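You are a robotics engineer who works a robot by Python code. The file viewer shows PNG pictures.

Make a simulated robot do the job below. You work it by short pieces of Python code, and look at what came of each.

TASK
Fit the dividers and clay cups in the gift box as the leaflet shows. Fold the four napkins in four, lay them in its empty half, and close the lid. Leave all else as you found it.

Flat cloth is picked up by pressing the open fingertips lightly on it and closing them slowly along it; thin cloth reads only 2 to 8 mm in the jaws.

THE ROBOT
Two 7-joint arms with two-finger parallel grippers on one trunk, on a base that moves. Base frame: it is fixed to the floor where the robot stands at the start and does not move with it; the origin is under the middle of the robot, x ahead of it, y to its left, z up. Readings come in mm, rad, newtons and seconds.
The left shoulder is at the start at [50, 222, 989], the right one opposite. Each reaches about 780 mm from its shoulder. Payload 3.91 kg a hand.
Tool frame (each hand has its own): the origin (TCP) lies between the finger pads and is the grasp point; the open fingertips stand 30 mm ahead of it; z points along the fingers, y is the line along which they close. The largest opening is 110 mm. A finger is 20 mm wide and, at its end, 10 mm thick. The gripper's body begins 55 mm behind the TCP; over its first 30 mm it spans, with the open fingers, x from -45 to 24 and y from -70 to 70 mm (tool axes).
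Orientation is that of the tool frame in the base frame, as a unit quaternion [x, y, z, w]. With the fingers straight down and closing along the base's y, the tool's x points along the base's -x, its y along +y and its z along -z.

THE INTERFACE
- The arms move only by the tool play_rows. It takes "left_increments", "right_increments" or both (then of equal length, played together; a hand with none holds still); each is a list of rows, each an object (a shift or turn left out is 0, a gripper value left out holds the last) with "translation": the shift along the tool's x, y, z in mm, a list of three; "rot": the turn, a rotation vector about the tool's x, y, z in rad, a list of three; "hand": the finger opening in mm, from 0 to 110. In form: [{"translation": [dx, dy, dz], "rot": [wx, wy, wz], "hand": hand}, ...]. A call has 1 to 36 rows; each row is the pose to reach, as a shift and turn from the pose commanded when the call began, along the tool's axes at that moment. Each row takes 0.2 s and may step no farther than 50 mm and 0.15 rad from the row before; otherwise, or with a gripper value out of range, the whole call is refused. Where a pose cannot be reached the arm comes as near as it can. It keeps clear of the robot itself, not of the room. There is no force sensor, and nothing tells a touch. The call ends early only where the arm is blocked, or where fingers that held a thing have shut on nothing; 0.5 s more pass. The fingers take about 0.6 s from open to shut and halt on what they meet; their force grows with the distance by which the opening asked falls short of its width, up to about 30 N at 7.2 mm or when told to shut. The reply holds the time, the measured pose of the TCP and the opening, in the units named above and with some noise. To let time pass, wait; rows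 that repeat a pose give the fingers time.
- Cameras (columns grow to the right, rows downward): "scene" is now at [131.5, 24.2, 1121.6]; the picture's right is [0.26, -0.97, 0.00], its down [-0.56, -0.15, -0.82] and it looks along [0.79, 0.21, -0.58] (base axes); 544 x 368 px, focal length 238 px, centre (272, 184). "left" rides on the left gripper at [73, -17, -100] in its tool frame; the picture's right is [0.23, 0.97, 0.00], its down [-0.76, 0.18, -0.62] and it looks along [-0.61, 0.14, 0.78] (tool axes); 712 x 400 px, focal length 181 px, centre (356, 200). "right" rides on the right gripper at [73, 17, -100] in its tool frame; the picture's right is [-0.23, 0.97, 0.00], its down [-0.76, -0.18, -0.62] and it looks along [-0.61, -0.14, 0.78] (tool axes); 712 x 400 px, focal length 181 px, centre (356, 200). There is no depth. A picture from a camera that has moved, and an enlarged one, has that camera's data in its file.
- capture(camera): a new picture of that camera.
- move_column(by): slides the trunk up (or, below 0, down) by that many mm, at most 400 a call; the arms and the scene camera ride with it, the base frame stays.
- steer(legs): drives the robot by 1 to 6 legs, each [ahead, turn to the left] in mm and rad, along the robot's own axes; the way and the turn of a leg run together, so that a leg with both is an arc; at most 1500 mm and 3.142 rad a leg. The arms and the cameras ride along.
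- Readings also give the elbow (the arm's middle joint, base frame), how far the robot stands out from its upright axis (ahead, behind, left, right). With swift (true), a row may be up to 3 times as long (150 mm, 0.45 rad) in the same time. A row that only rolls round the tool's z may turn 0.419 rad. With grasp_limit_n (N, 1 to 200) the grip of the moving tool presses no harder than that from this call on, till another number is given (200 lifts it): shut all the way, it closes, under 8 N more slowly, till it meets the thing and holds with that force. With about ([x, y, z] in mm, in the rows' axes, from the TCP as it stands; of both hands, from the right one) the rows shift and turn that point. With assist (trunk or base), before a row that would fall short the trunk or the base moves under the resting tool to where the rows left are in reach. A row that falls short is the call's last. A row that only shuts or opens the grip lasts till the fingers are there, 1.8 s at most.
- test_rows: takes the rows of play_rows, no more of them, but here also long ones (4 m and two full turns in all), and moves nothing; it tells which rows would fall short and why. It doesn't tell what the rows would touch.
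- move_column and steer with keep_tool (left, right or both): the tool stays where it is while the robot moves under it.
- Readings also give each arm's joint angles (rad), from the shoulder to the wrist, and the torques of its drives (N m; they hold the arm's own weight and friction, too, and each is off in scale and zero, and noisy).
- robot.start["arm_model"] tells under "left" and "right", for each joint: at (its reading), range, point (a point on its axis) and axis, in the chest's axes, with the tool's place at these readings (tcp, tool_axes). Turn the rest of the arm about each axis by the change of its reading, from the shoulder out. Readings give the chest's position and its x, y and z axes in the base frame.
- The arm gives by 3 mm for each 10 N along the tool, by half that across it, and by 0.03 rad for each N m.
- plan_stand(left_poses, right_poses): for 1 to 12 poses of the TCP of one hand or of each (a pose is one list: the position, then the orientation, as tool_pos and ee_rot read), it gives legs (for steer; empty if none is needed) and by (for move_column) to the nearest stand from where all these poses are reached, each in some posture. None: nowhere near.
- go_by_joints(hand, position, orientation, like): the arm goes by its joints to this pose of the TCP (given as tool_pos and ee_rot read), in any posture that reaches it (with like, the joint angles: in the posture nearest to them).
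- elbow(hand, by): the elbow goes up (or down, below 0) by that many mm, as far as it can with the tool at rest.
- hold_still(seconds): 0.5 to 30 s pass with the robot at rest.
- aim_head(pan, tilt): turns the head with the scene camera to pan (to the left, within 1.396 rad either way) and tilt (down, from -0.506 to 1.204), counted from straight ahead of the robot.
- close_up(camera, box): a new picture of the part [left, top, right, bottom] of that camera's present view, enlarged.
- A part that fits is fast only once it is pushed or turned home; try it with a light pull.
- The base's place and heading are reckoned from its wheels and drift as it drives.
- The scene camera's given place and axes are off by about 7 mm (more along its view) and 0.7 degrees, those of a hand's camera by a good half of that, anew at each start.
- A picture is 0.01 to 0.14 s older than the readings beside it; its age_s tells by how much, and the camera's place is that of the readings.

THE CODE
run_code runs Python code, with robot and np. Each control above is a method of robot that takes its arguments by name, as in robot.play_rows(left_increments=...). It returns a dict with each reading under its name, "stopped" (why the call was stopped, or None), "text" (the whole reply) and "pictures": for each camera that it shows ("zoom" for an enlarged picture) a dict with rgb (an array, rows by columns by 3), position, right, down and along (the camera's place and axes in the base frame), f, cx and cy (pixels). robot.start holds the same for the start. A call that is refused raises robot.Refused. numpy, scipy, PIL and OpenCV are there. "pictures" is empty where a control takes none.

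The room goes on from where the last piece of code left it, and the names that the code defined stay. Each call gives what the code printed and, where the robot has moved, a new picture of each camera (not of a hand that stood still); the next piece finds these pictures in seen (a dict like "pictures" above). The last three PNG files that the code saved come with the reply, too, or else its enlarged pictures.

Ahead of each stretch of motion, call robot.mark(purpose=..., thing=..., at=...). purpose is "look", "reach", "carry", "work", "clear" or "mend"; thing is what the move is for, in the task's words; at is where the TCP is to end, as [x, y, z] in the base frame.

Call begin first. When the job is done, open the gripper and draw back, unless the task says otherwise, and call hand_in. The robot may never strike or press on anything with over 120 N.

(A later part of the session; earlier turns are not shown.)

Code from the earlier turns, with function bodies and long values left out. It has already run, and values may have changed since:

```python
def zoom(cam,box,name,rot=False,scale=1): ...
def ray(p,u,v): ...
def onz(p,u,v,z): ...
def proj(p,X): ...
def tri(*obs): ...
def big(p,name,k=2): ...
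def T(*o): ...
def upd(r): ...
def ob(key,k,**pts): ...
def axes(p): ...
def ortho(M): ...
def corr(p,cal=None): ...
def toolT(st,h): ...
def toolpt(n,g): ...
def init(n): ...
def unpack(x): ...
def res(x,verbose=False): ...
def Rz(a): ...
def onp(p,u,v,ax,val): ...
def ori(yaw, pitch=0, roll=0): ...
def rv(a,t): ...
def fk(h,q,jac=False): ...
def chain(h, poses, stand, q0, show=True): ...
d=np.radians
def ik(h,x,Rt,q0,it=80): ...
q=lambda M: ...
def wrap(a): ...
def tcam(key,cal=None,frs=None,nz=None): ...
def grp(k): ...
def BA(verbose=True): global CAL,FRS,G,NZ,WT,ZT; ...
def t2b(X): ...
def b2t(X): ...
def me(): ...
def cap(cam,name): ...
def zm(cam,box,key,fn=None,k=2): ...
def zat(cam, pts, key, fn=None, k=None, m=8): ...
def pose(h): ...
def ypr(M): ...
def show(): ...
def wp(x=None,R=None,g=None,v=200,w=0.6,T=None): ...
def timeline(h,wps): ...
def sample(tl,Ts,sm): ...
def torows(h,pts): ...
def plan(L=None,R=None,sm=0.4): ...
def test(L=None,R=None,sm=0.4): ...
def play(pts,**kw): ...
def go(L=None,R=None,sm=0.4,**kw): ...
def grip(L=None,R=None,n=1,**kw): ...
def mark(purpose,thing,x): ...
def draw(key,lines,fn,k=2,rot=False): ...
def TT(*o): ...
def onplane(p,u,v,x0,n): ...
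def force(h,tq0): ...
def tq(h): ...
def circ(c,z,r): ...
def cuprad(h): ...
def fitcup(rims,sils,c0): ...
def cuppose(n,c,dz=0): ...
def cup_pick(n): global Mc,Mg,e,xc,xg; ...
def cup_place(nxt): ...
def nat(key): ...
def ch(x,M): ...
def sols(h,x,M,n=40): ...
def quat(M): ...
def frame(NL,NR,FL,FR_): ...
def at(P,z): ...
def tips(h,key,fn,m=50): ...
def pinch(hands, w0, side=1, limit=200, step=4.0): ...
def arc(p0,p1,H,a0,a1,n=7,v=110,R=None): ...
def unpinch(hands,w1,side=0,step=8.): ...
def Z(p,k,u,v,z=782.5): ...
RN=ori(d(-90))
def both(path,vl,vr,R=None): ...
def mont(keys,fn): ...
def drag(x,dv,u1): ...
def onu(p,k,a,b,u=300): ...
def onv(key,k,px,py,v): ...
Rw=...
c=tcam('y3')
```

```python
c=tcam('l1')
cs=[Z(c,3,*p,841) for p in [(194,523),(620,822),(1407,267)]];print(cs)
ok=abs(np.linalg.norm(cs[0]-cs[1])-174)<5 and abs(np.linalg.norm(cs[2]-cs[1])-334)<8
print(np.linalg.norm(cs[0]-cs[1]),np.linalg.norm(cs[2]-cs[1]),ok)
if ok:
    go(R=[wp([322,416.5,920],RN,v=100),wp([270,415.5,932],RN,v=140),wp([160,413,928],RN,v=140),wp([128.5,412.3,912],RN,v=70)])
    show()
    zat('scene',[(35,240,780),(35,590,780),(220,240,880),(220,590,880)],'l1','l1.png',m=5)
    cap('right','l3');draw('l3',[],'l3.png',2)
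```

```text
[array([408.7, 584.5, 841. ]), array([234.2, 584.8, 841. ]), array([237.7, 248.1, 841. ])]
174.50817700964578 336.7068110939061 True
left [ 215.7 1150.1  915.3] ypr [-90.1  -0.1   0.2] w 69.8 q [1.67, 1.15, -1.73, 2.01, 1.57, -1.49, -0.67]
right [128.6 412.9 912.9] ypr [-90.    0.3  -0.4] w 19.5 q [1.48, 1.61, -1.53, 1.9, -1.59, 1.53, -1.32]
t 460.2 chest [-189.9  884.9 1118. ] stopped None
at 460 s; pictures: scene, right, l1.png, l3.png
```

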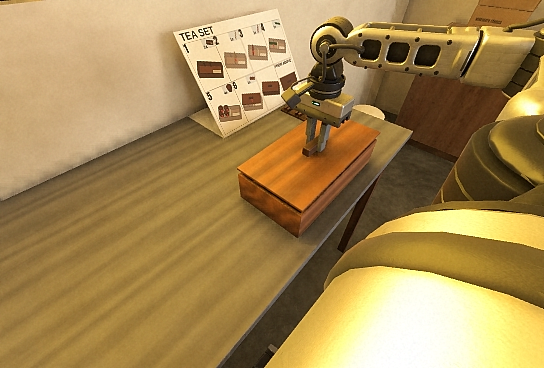

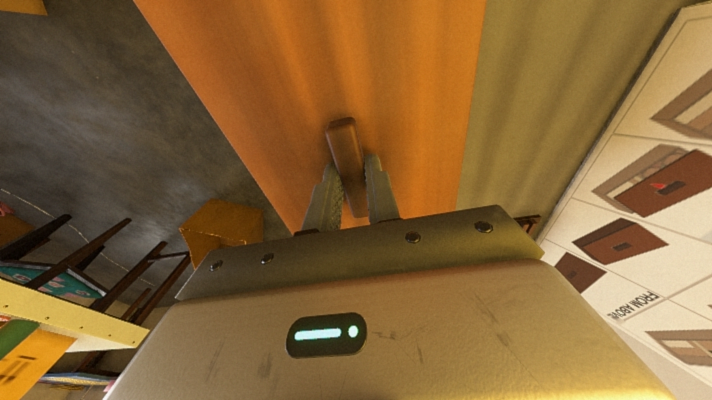

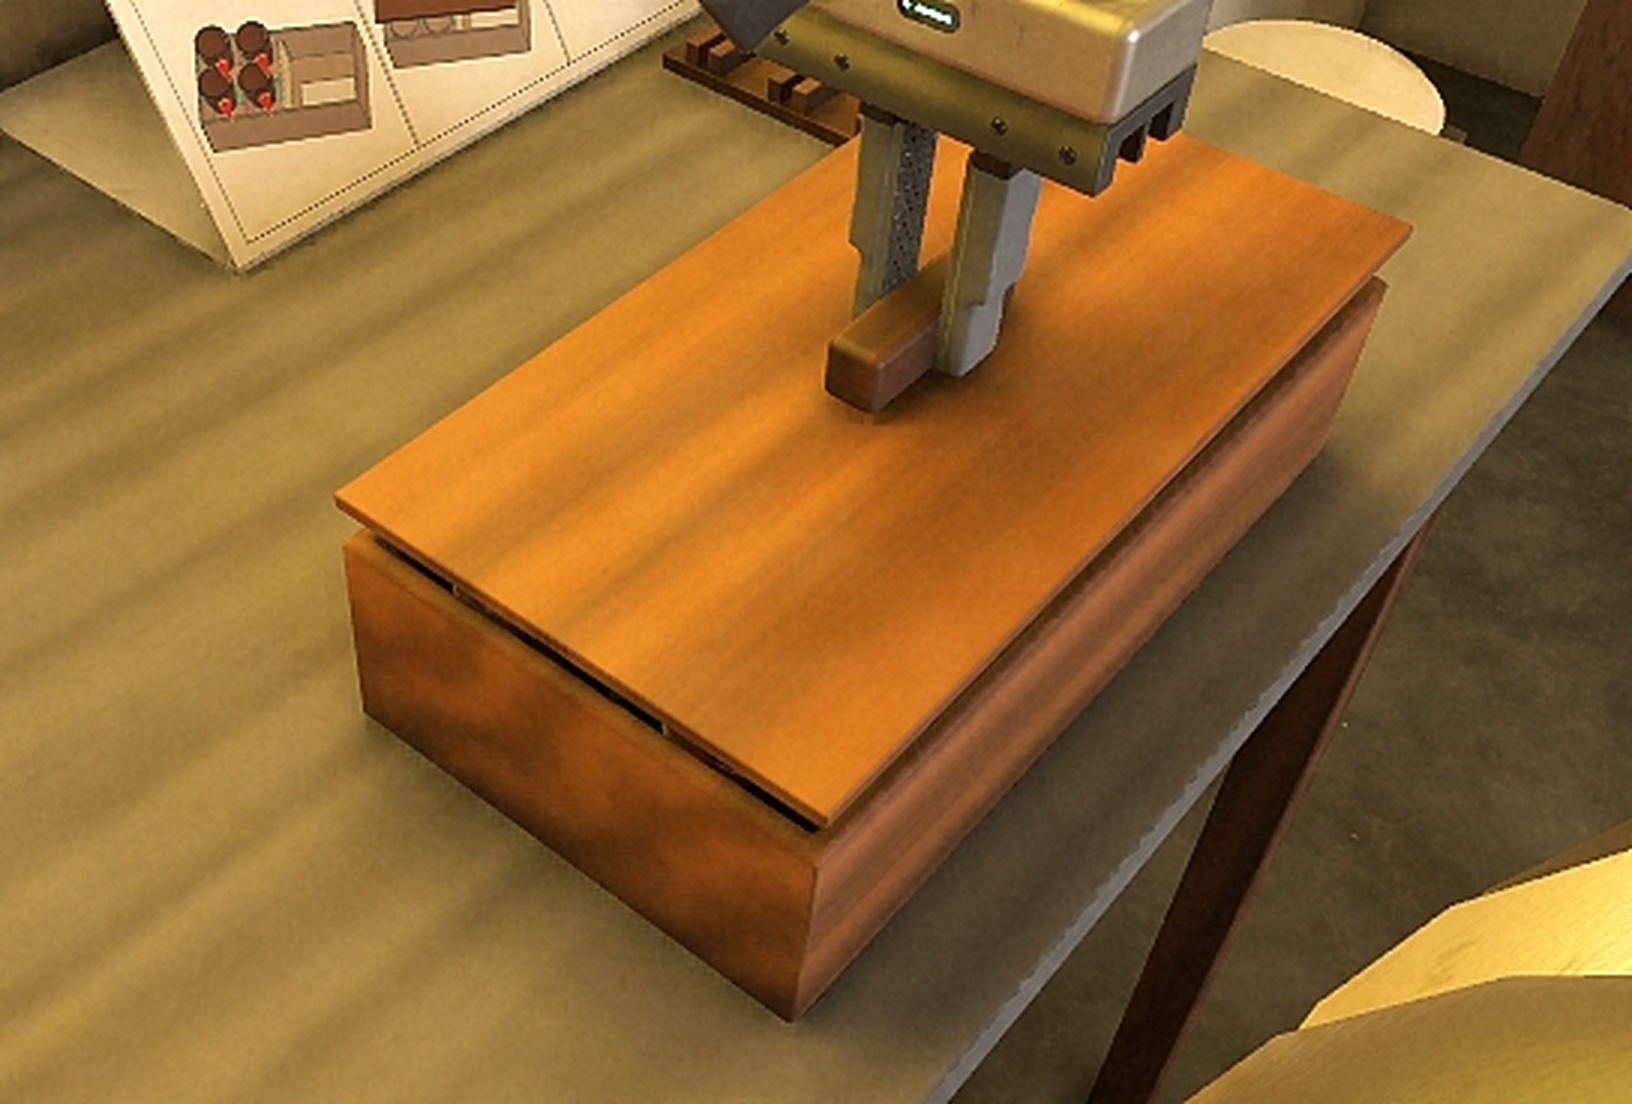

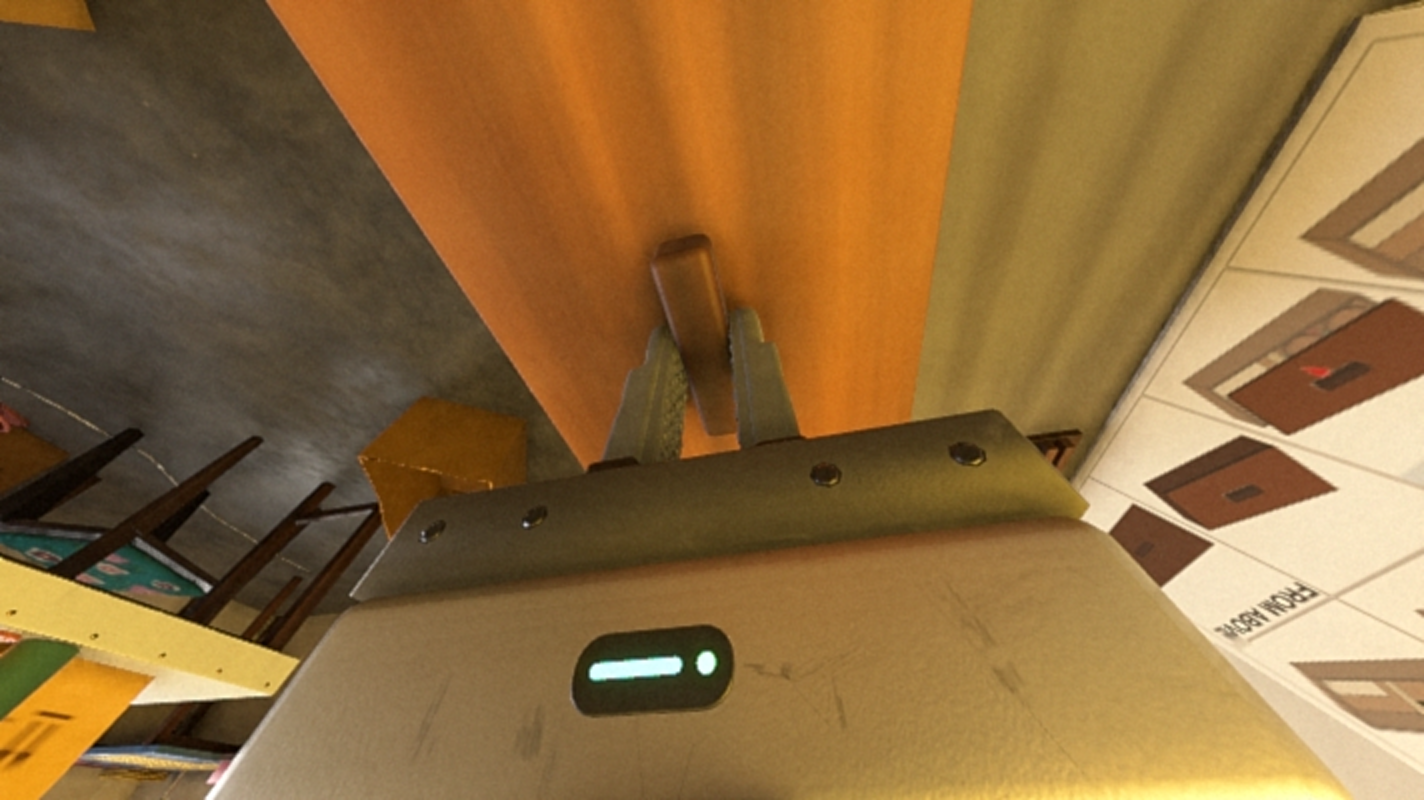

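```python
zat('scene',[(215,580,850),(215,580,885)],'c1','c1.png',k=2,m=12)
zat('scene',[(41,580,850),(41,580,885)],'c2','c2.png',k=2,m=12)
zat('scene',[(41,246,850),(41,246,885)],'c3','c3.png',k=2,m=12)
```

```text
at 460 s; pictures: c1.png, c2.png, c3.png
```

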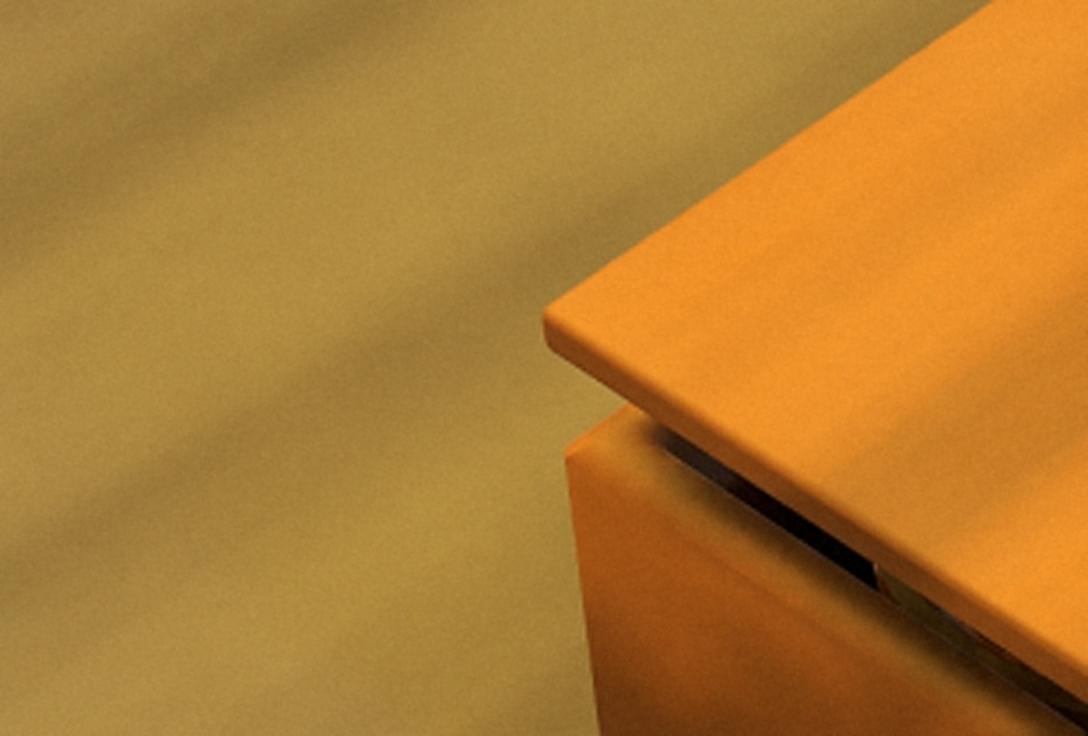

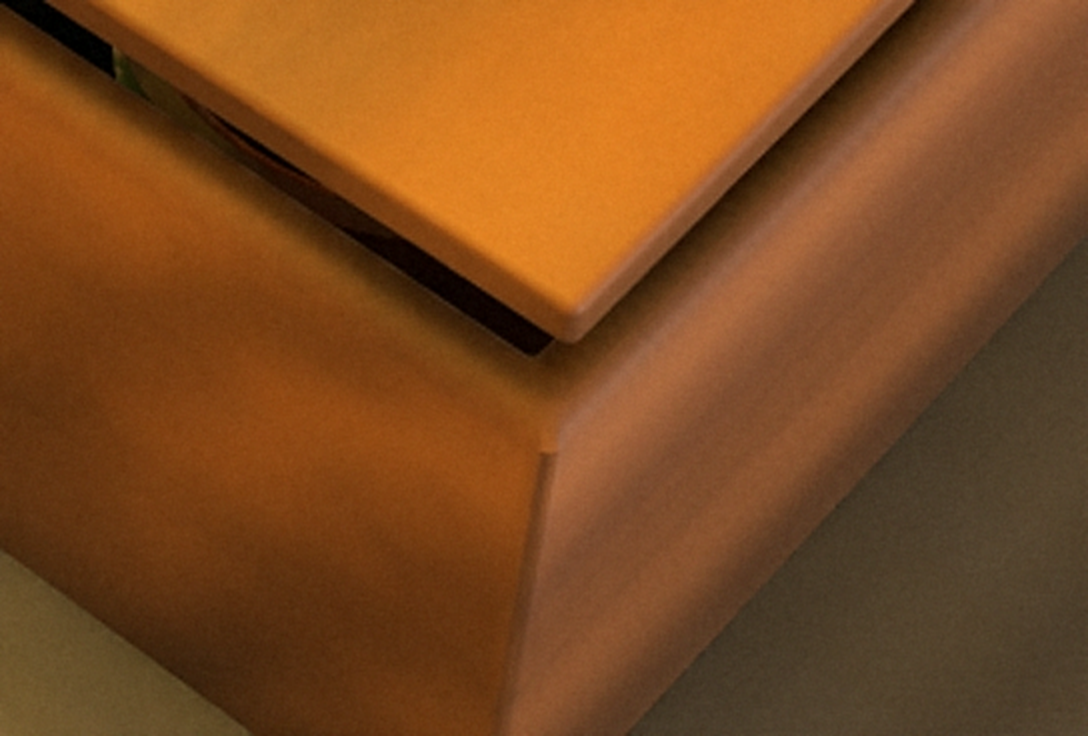

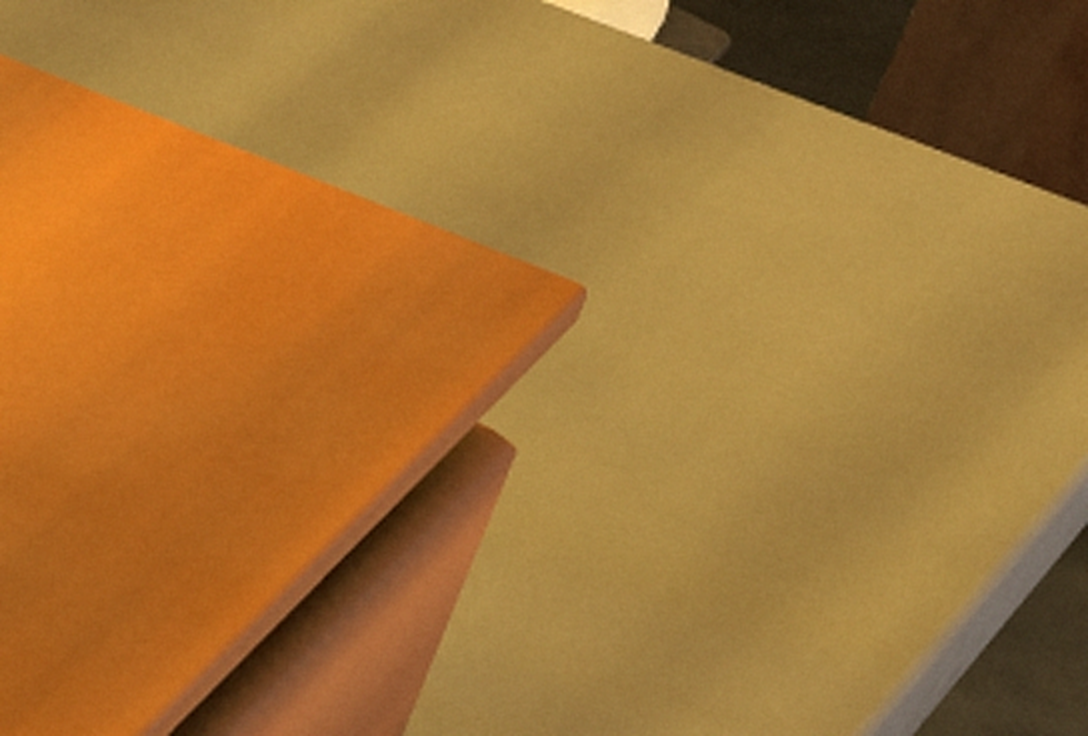

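```python
B=[Z(tcam(k),2,*p,854.5) for k,p in [('c1',(566,458)),('c2',(547,452)),('c3',(516,452))]]
print('box',B)
for z in (875,876,877,878):
    Lc=[Z(tcam(k),2,*p,z) for k,p in [('c1',(543,318)),('c2',(573,314)),('c3',(586,294))]]
    print(z,[(a-b)[:2].round(1).tolist() for a,b in zip(Lc,B)])
c=tcam('l3')
print('lid edges by hand cam',[Z(c,2,*p,878.5).round(1).tolist() for p in [(266,0),(430,238),(587,466),(972,0),(941,210),(911,417)]])
print('handle ends',Z(c,2,680,250,898.5),Z(c,2,720,434,898.5))
print(pose('right'))
```

```text
box [array([214.7, 579. , 854.5]), array([ 41.1, 578.5, 854.5]), array([ 40.5, 245.5, 854.5])]
875 [[-0.0, 0.7], [-0.2, -0.1], [0.7, -6.2]]
876 [[-0.9, 1.4], [-0.6, 0.6], [0.3, -4.6]]
877 [[-1.8, 2.1], [-0.9, 1.3], [-0.1, -2.9]]
878 [[-2.7, 2.7], [-1.3, 2.0], [-0.4, -1.3]]
lid edges by hand cam [[40.0, 530.1, 878.5], [40.5, 471.5, 878.5], [41.7, 347.3, 878.5], [213.8, 489.7, 878.5], [213.9, 440.8, 878.5], [214.3, 346.0, 878.5]]
handle ends [128.4 453.3 898.5] [123.7 374.4 898.5]
(array([128.6, 412.9, 912.9]), array([[-0.,  1., -0.],
       [ 1.,  0., -0.],
       [-0., -0., -1.]]))
at 460 s; pictures: none, as the robot has not moved
```

```python
t0=tq('right')
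RL=ori(d(-89.9),d(-0.3),0)
go(R=[wp([129.0,412.4,903],RL,v=30),wp([129.0,412.4,895],RL,v=15)])
show();print(force('right',t0))
zat('scene',[(215,580,840),(215,580,875)],'c1','c1.png',k=2,m=12)
zat('scene',[(41,580,840),(41,580,875)],'c2','c2.png',k=2,m=12)
zat('scene',[(41,246,840),(41,246,875)],'c3','c3.png',k=2,m=12)
```

```text
right off by [ 0.2 -0.4  2.4] 0.2 deg
left [ 215.5 1150.4  915.2] ypr [-90.1  -0.    0.3] w 69.8 q [1.67, 1.15, -1.73, 2.01, 1.57, -1.49, -0.67]
right [129.2 412.  897.4] ypr [-90.   -0.3   0.1] w 19.5 q [1.45, 1.61, -1.55, 1.89, -1.6, 1.46, -1.33]
t 462.0 chest [-190.4  885.3 1118.1] stopped None
[ 0.7  0.2 -6.6]
at 462 s; pictures: scene, right, c1.png, c2.png, c3.png
```

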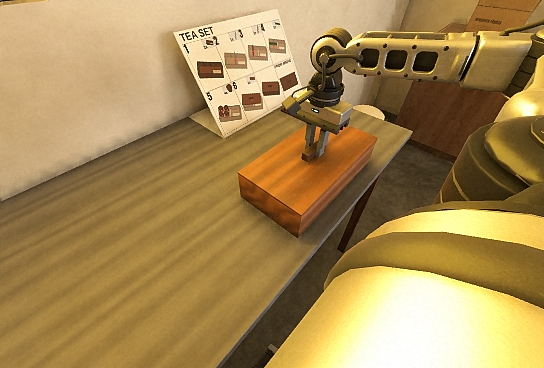

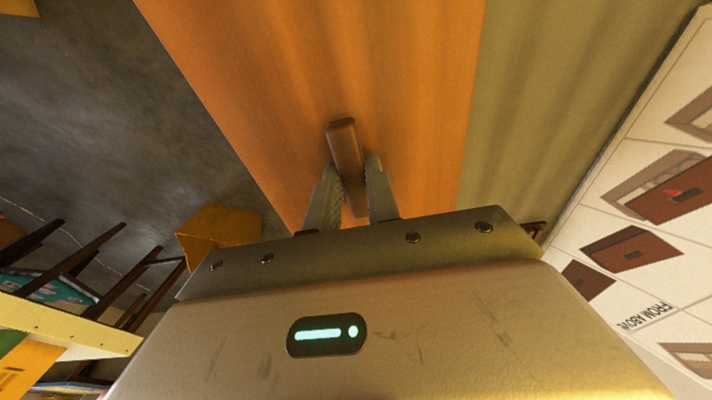

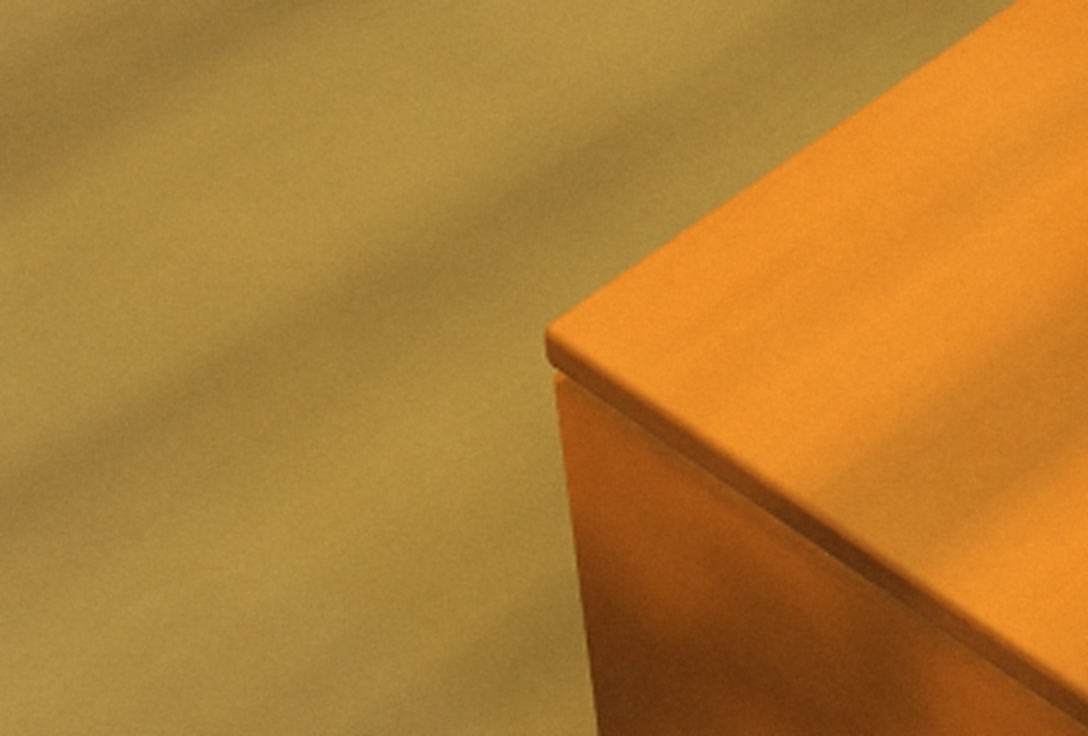

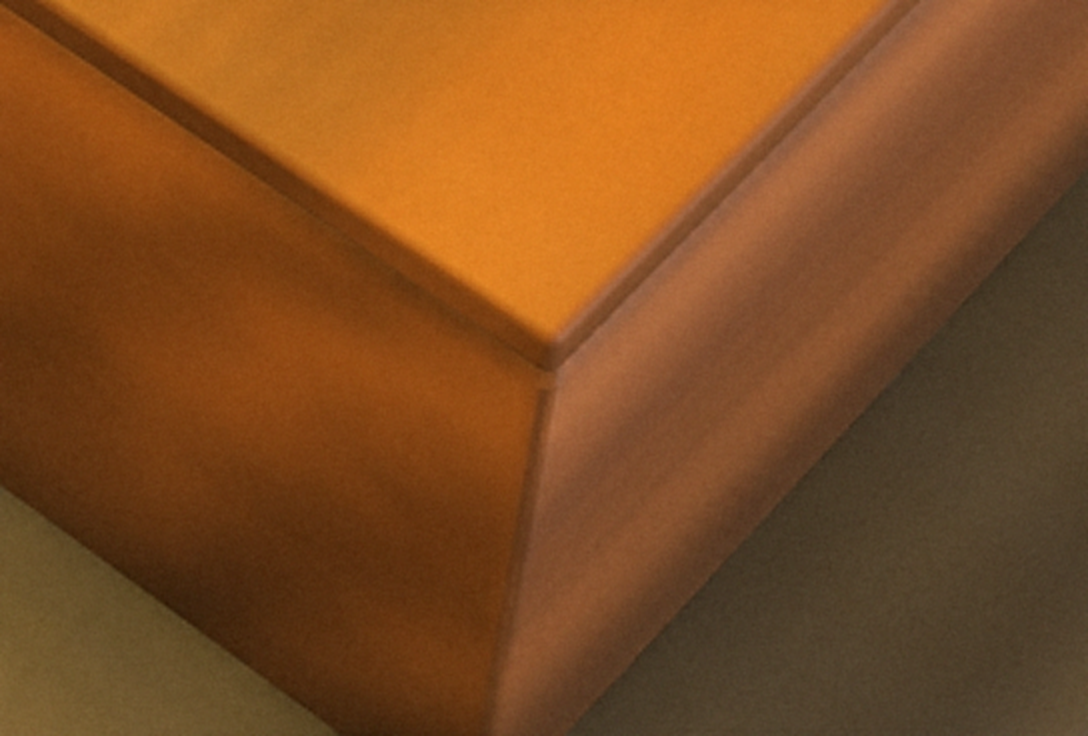

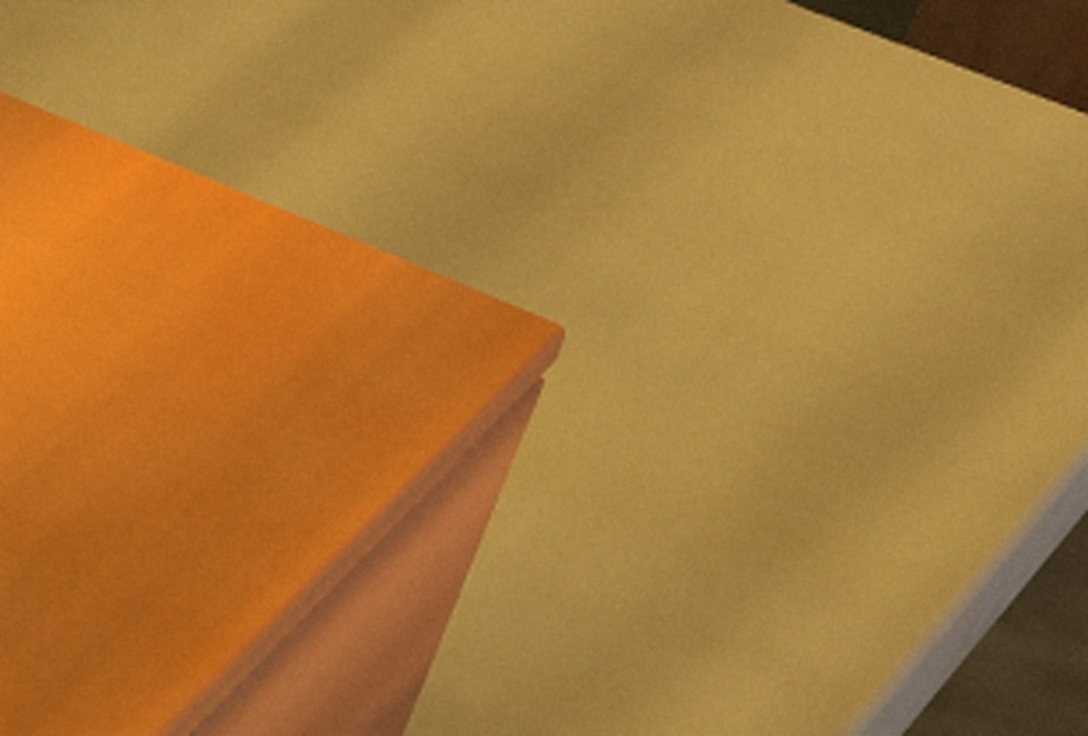

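```python
mark('work','lid: press it home',[129.1,412.2,896])
x,M=pose('right')
r=upd(robot.play_rows(right_increments=[{'translation':[0,0,float(z)]} for z in (2,4,6,8,10,10)]))
show();print(force('right',t0))
zat('scene',[(215,580,840),(215,580,875)],'c1','c1.png',k=2,m=12)
zat('scene',[(41,246,840),(41,246,875)],'c3','c3.png',k=2,m=12)
zat('scene',[(35,240,780),(35,590,780),(220,240,880),(220,590,880)],'l1','l1.png',m=5)
```

```text
left [ 214.6 1151.3  915.2] ypr [-90.1   0.1   0.4] w 69.8 q [1.66, 1.15, -1.73, 2.01, 1.57, -1.49, -0.67]
right [129.1 412.1 897.4] ypr [-90.   -0.3   0.3] w 19.5 q [1.44, 1.61, -1.55, 1.88, -1.6, 1.46, -1.34]
t 463.3 chest [-191.4  886.4 1118.2] stopped None
[  3.8   0.8 -25.5]
at 463 s; pictures: scene, c1.png, c3.png, l1.png
```

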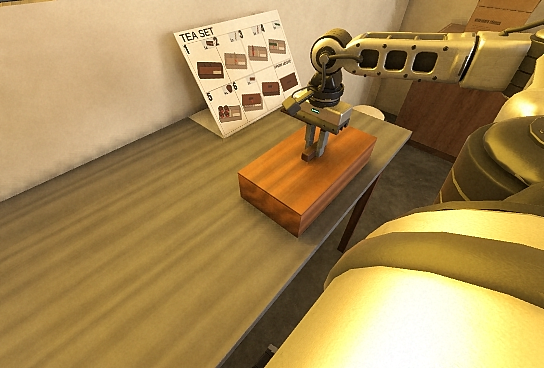

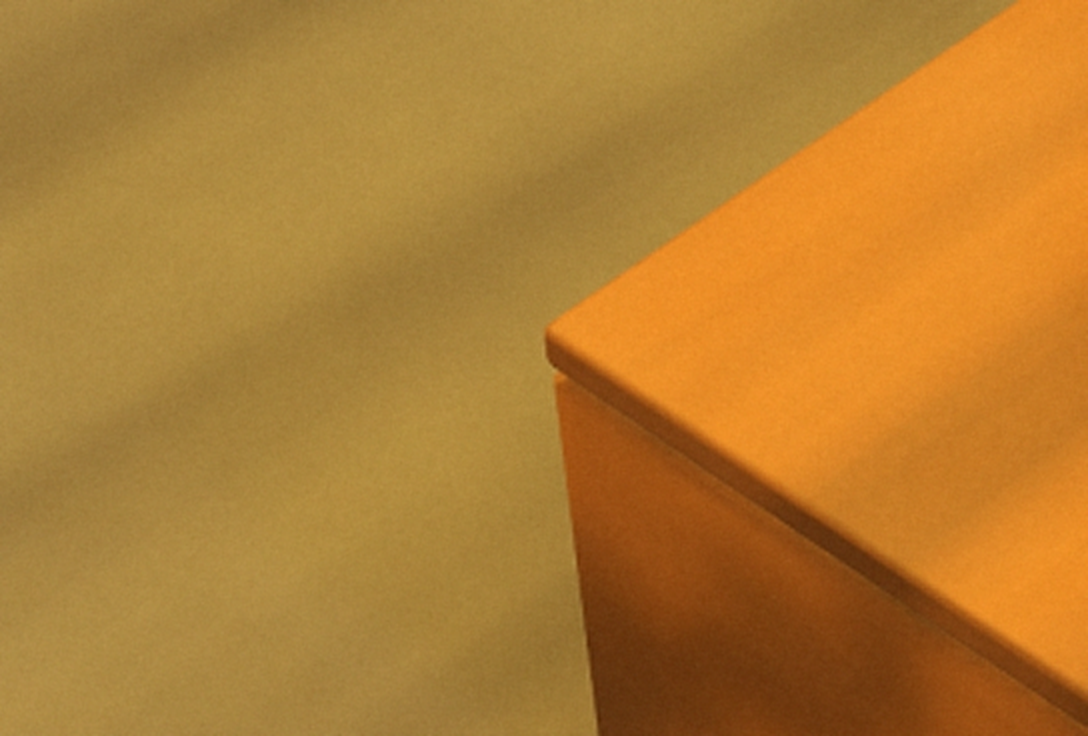

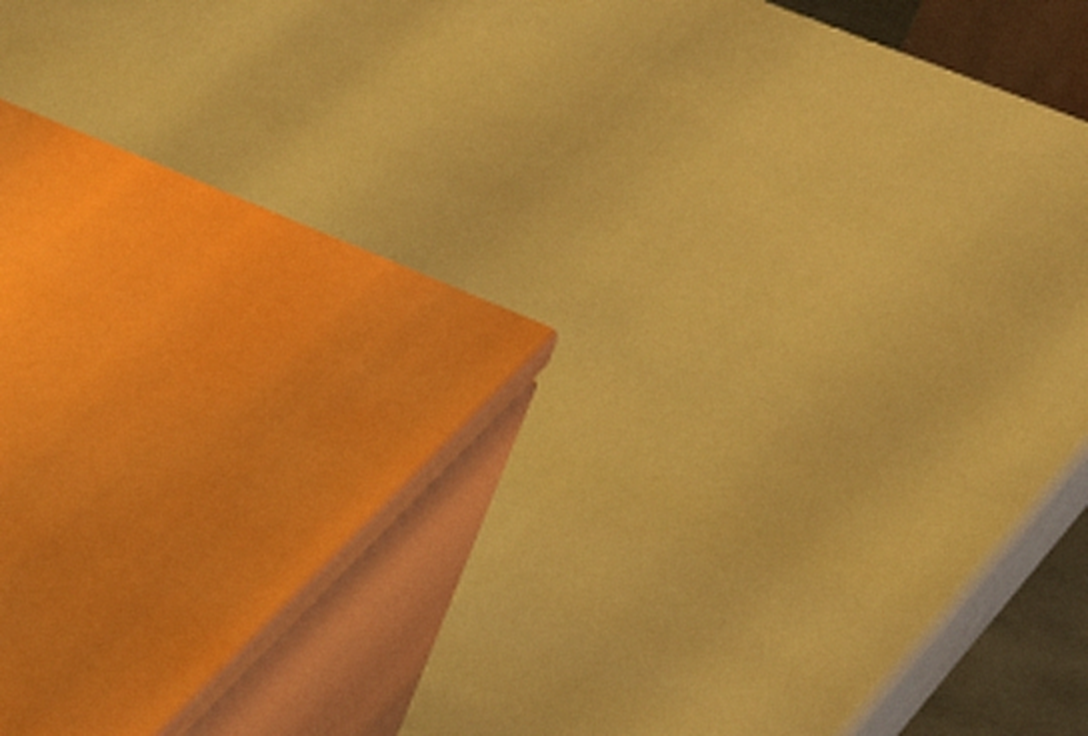

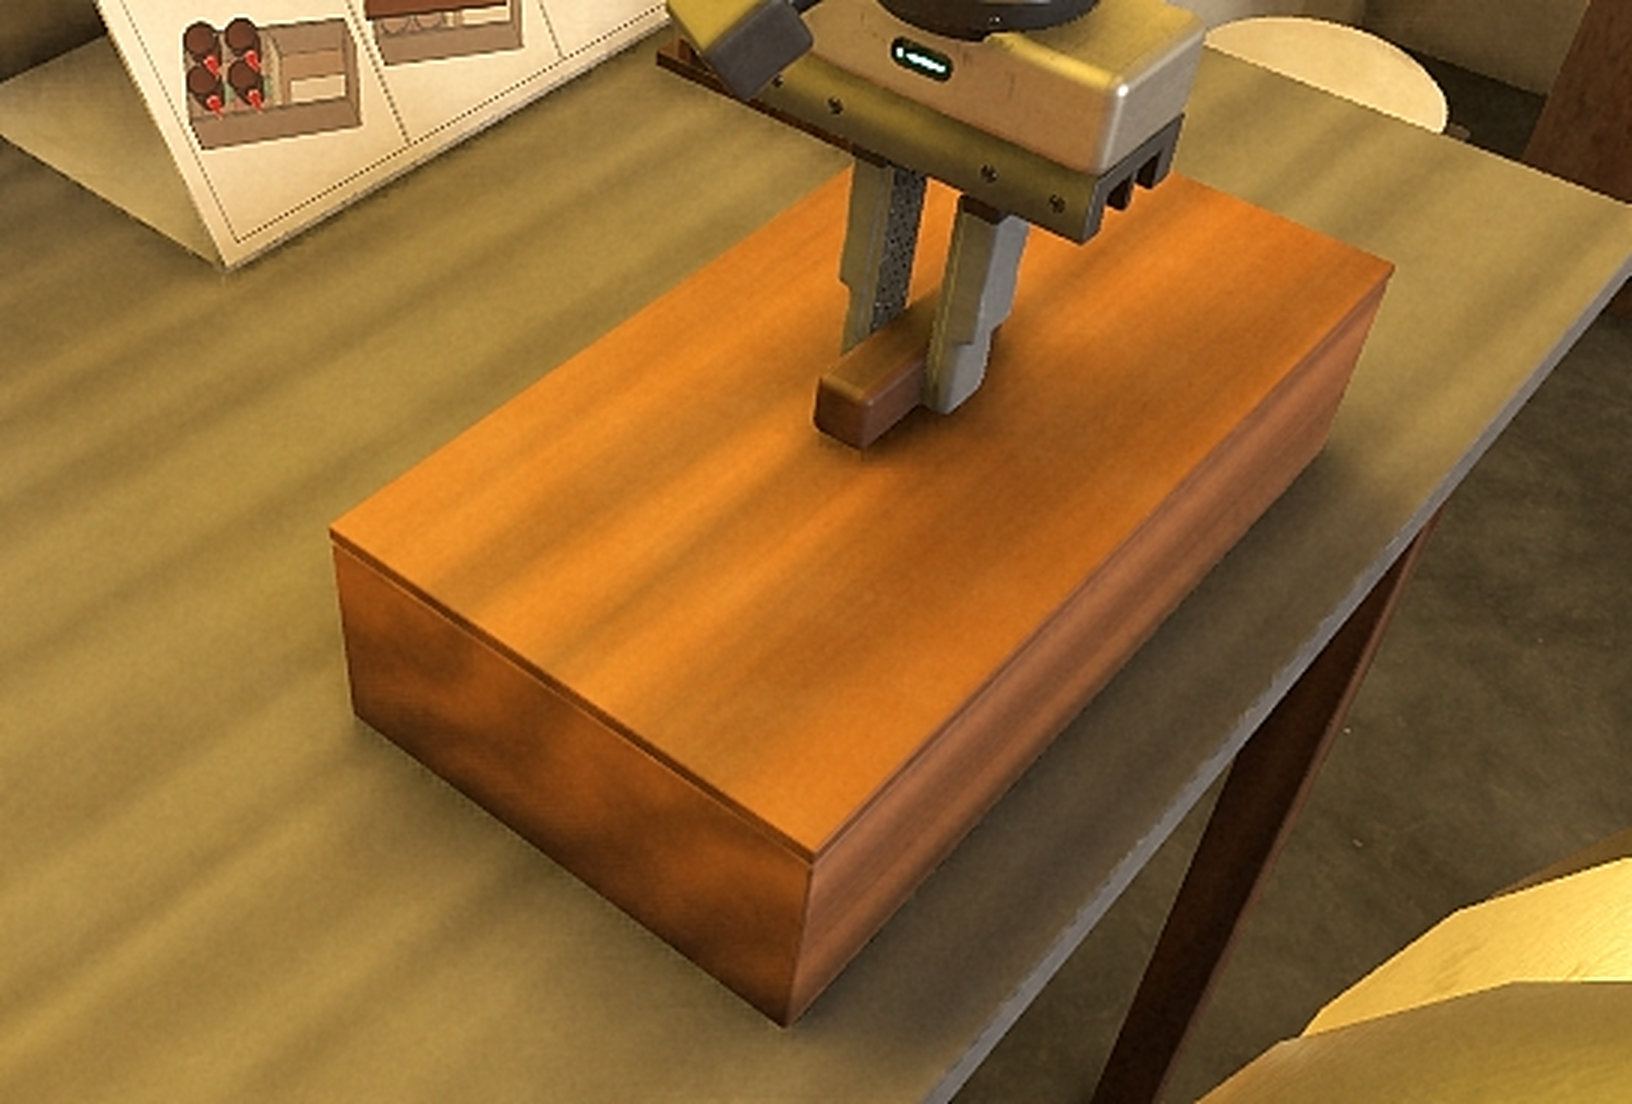

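```python
mark('clear','lid: let go and draw back',[90,420,1000])
rows=[{'translation':[0,0,-6.]},{'translation':[0,0,-11.]},{'translation':[0,0,-11.],'hand':50.},{'translation':[0,0,-25.],'hand':60.},{'translation':[0,0,-52.],'hand':70.},{'translation':[0,-8,-82.]},{'translation':[0,-22,-105.]},{'translation':[0,-35,-115.]}]
r=upd(robot.play_rows(right_increments=rows))
show()
zat('scene',[(35,240,780),(35,590,780),(220,240,880),(220,590,880)],'l1','l1.png',m=5)
zat('scene',[(420,20,780),(420,460,780),(580,20,1050),(580,460,1050)],'l2','l2.png',m=8)
zat('right',[(35,240,860),(35,590,860),(220,240,860),(220,590,860)],'l3','l3.png',m=5)
```

```text
left [ 215.2 1150.5  915.5] ypr [-90.1  -0.    0.2] w 69.8 q [1.67, 1.15, -1.72, 2.01, 1.58, -1.5, -0.68]
right [ 94.1 412.2 999.7] ypr [-90.   -0.3   0.3] w 69.4 q [1.65, 1.7, -1.38, 1.97, -1.47, 1.81, -1.33]
t 465.7 chest [-190.   885.1 1114.4] stopped None
at 466 s; pictures: scene, right, l1.png, l2.png, l3.png
```

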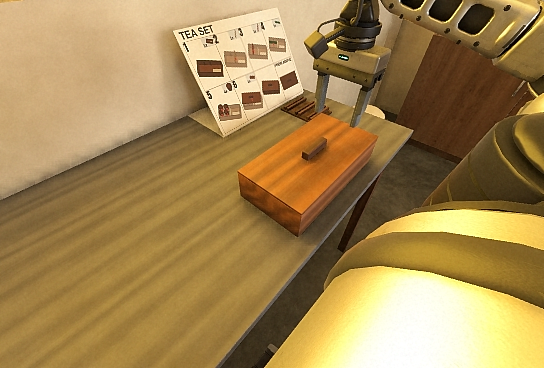

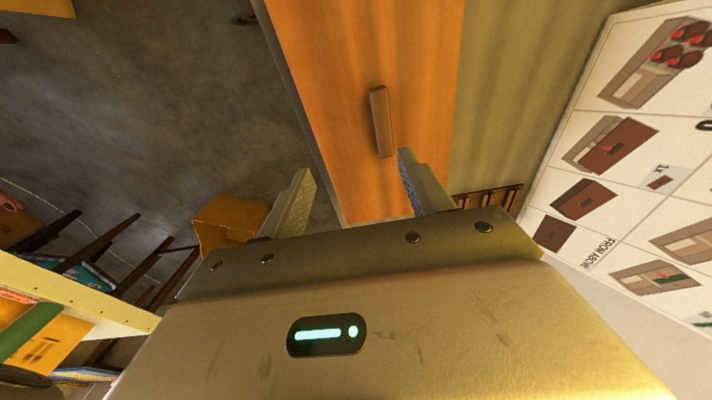

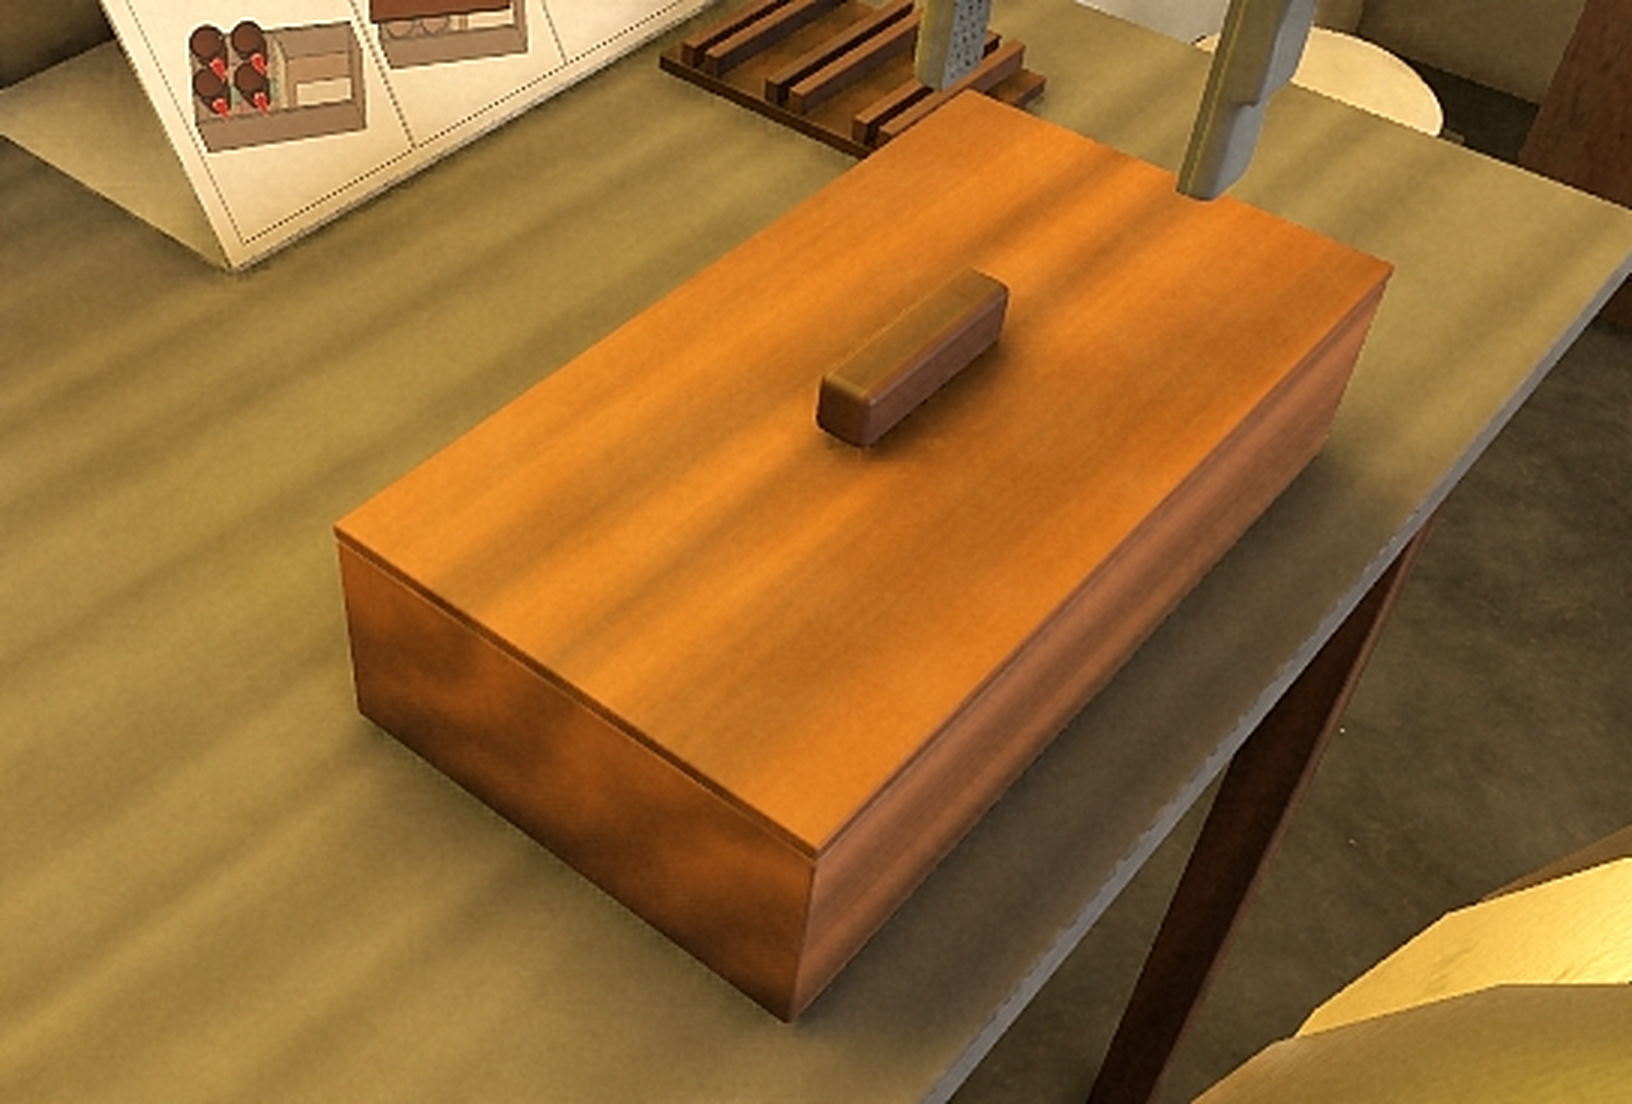

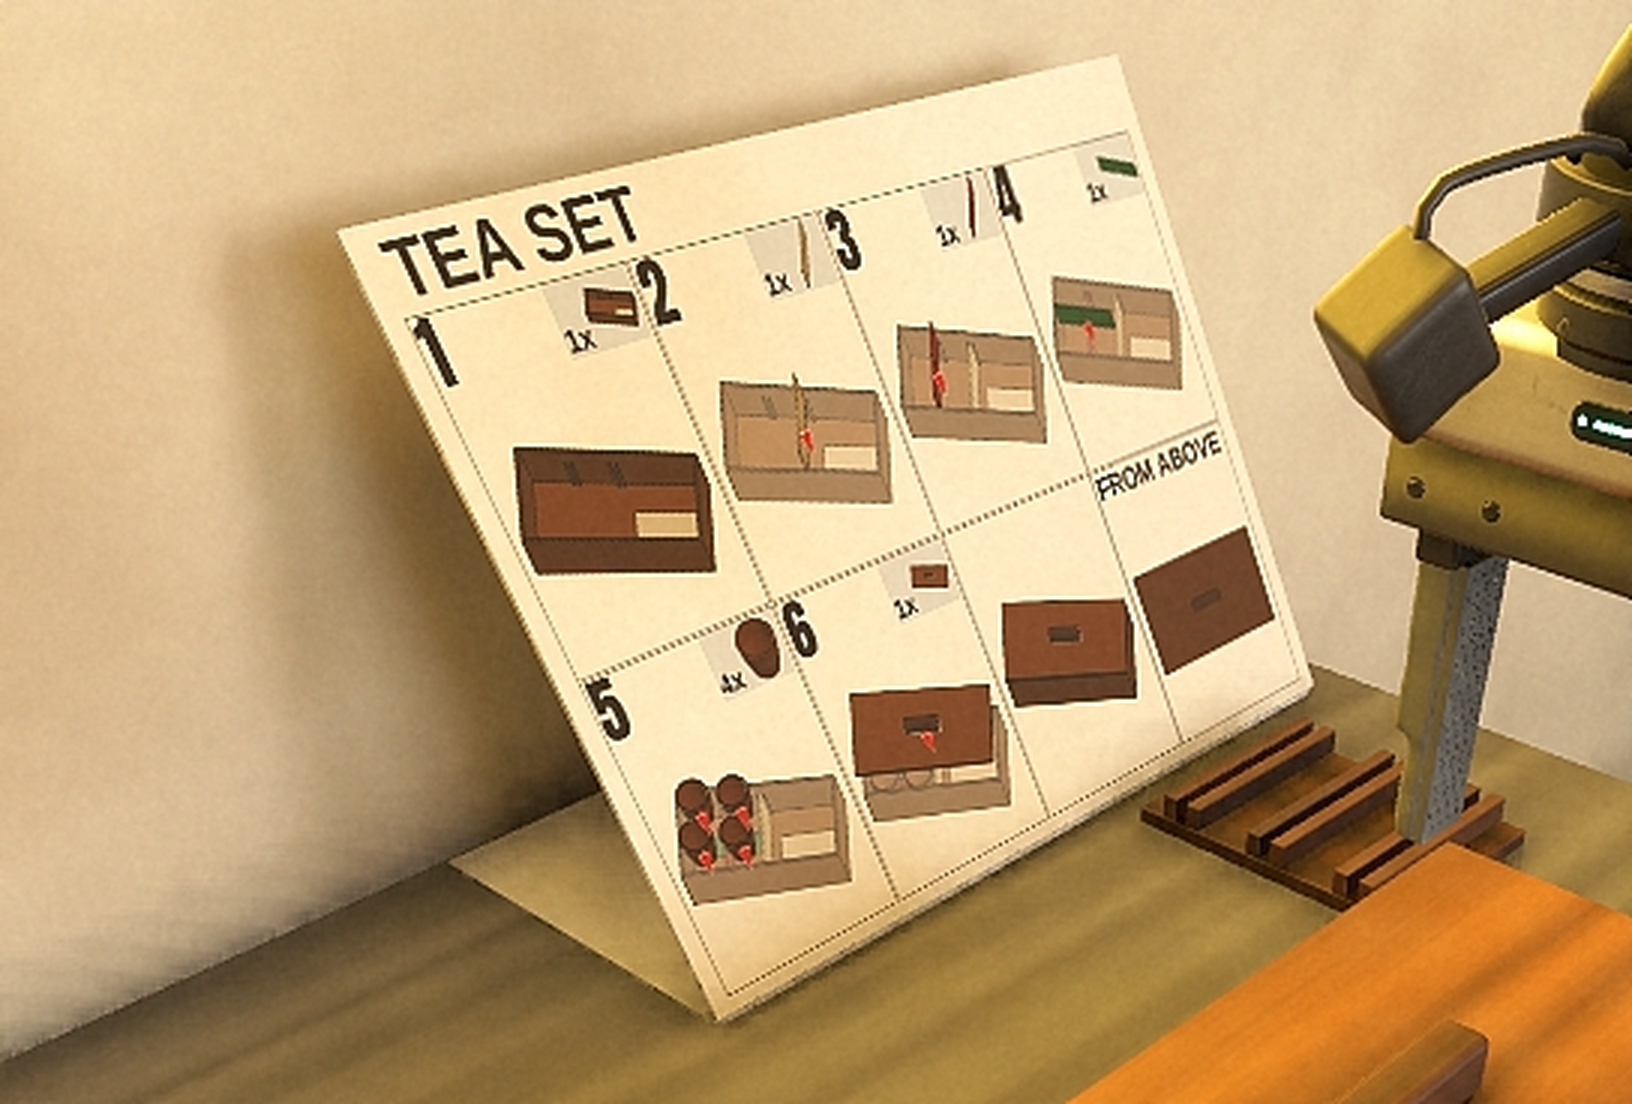

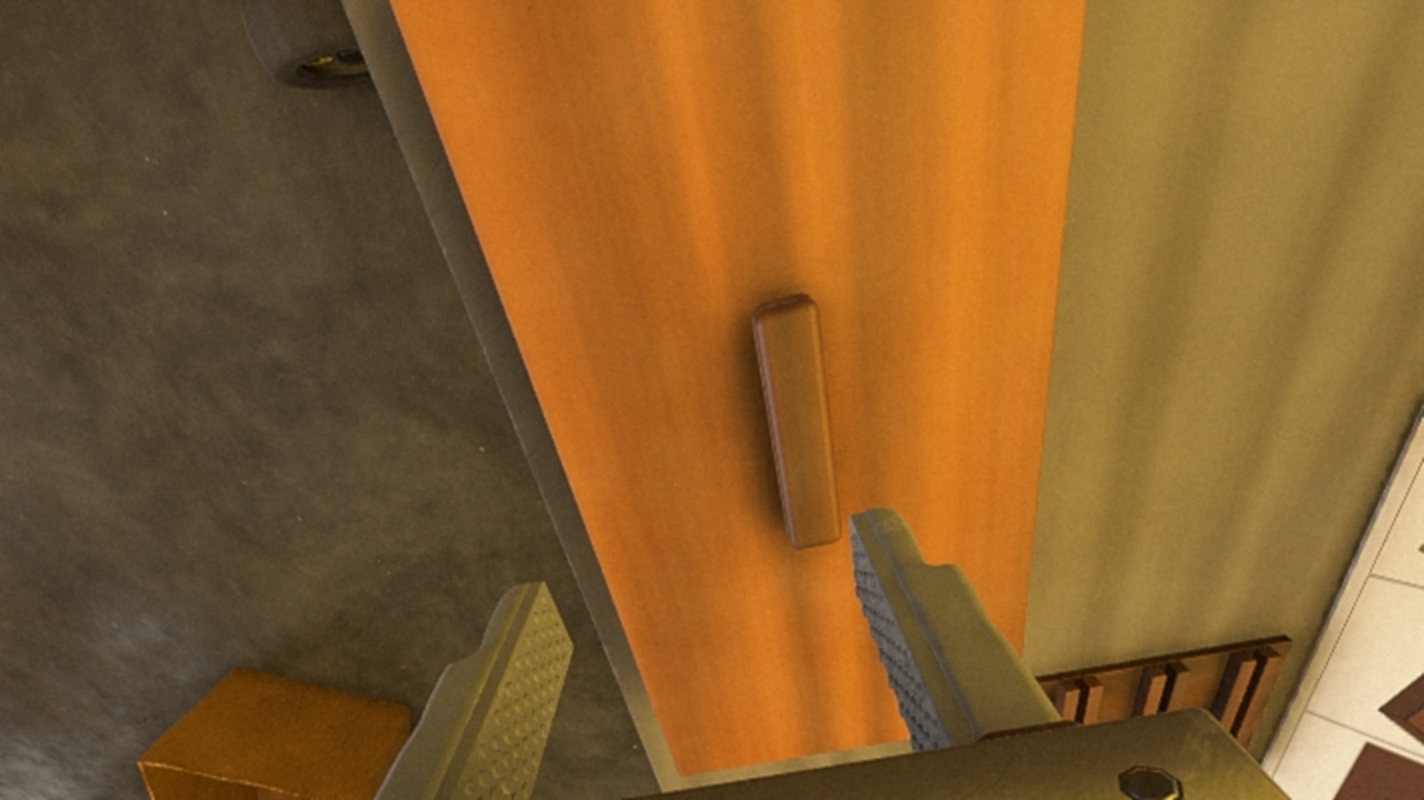

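Request:
hand_in()

```text
Handed in.
```

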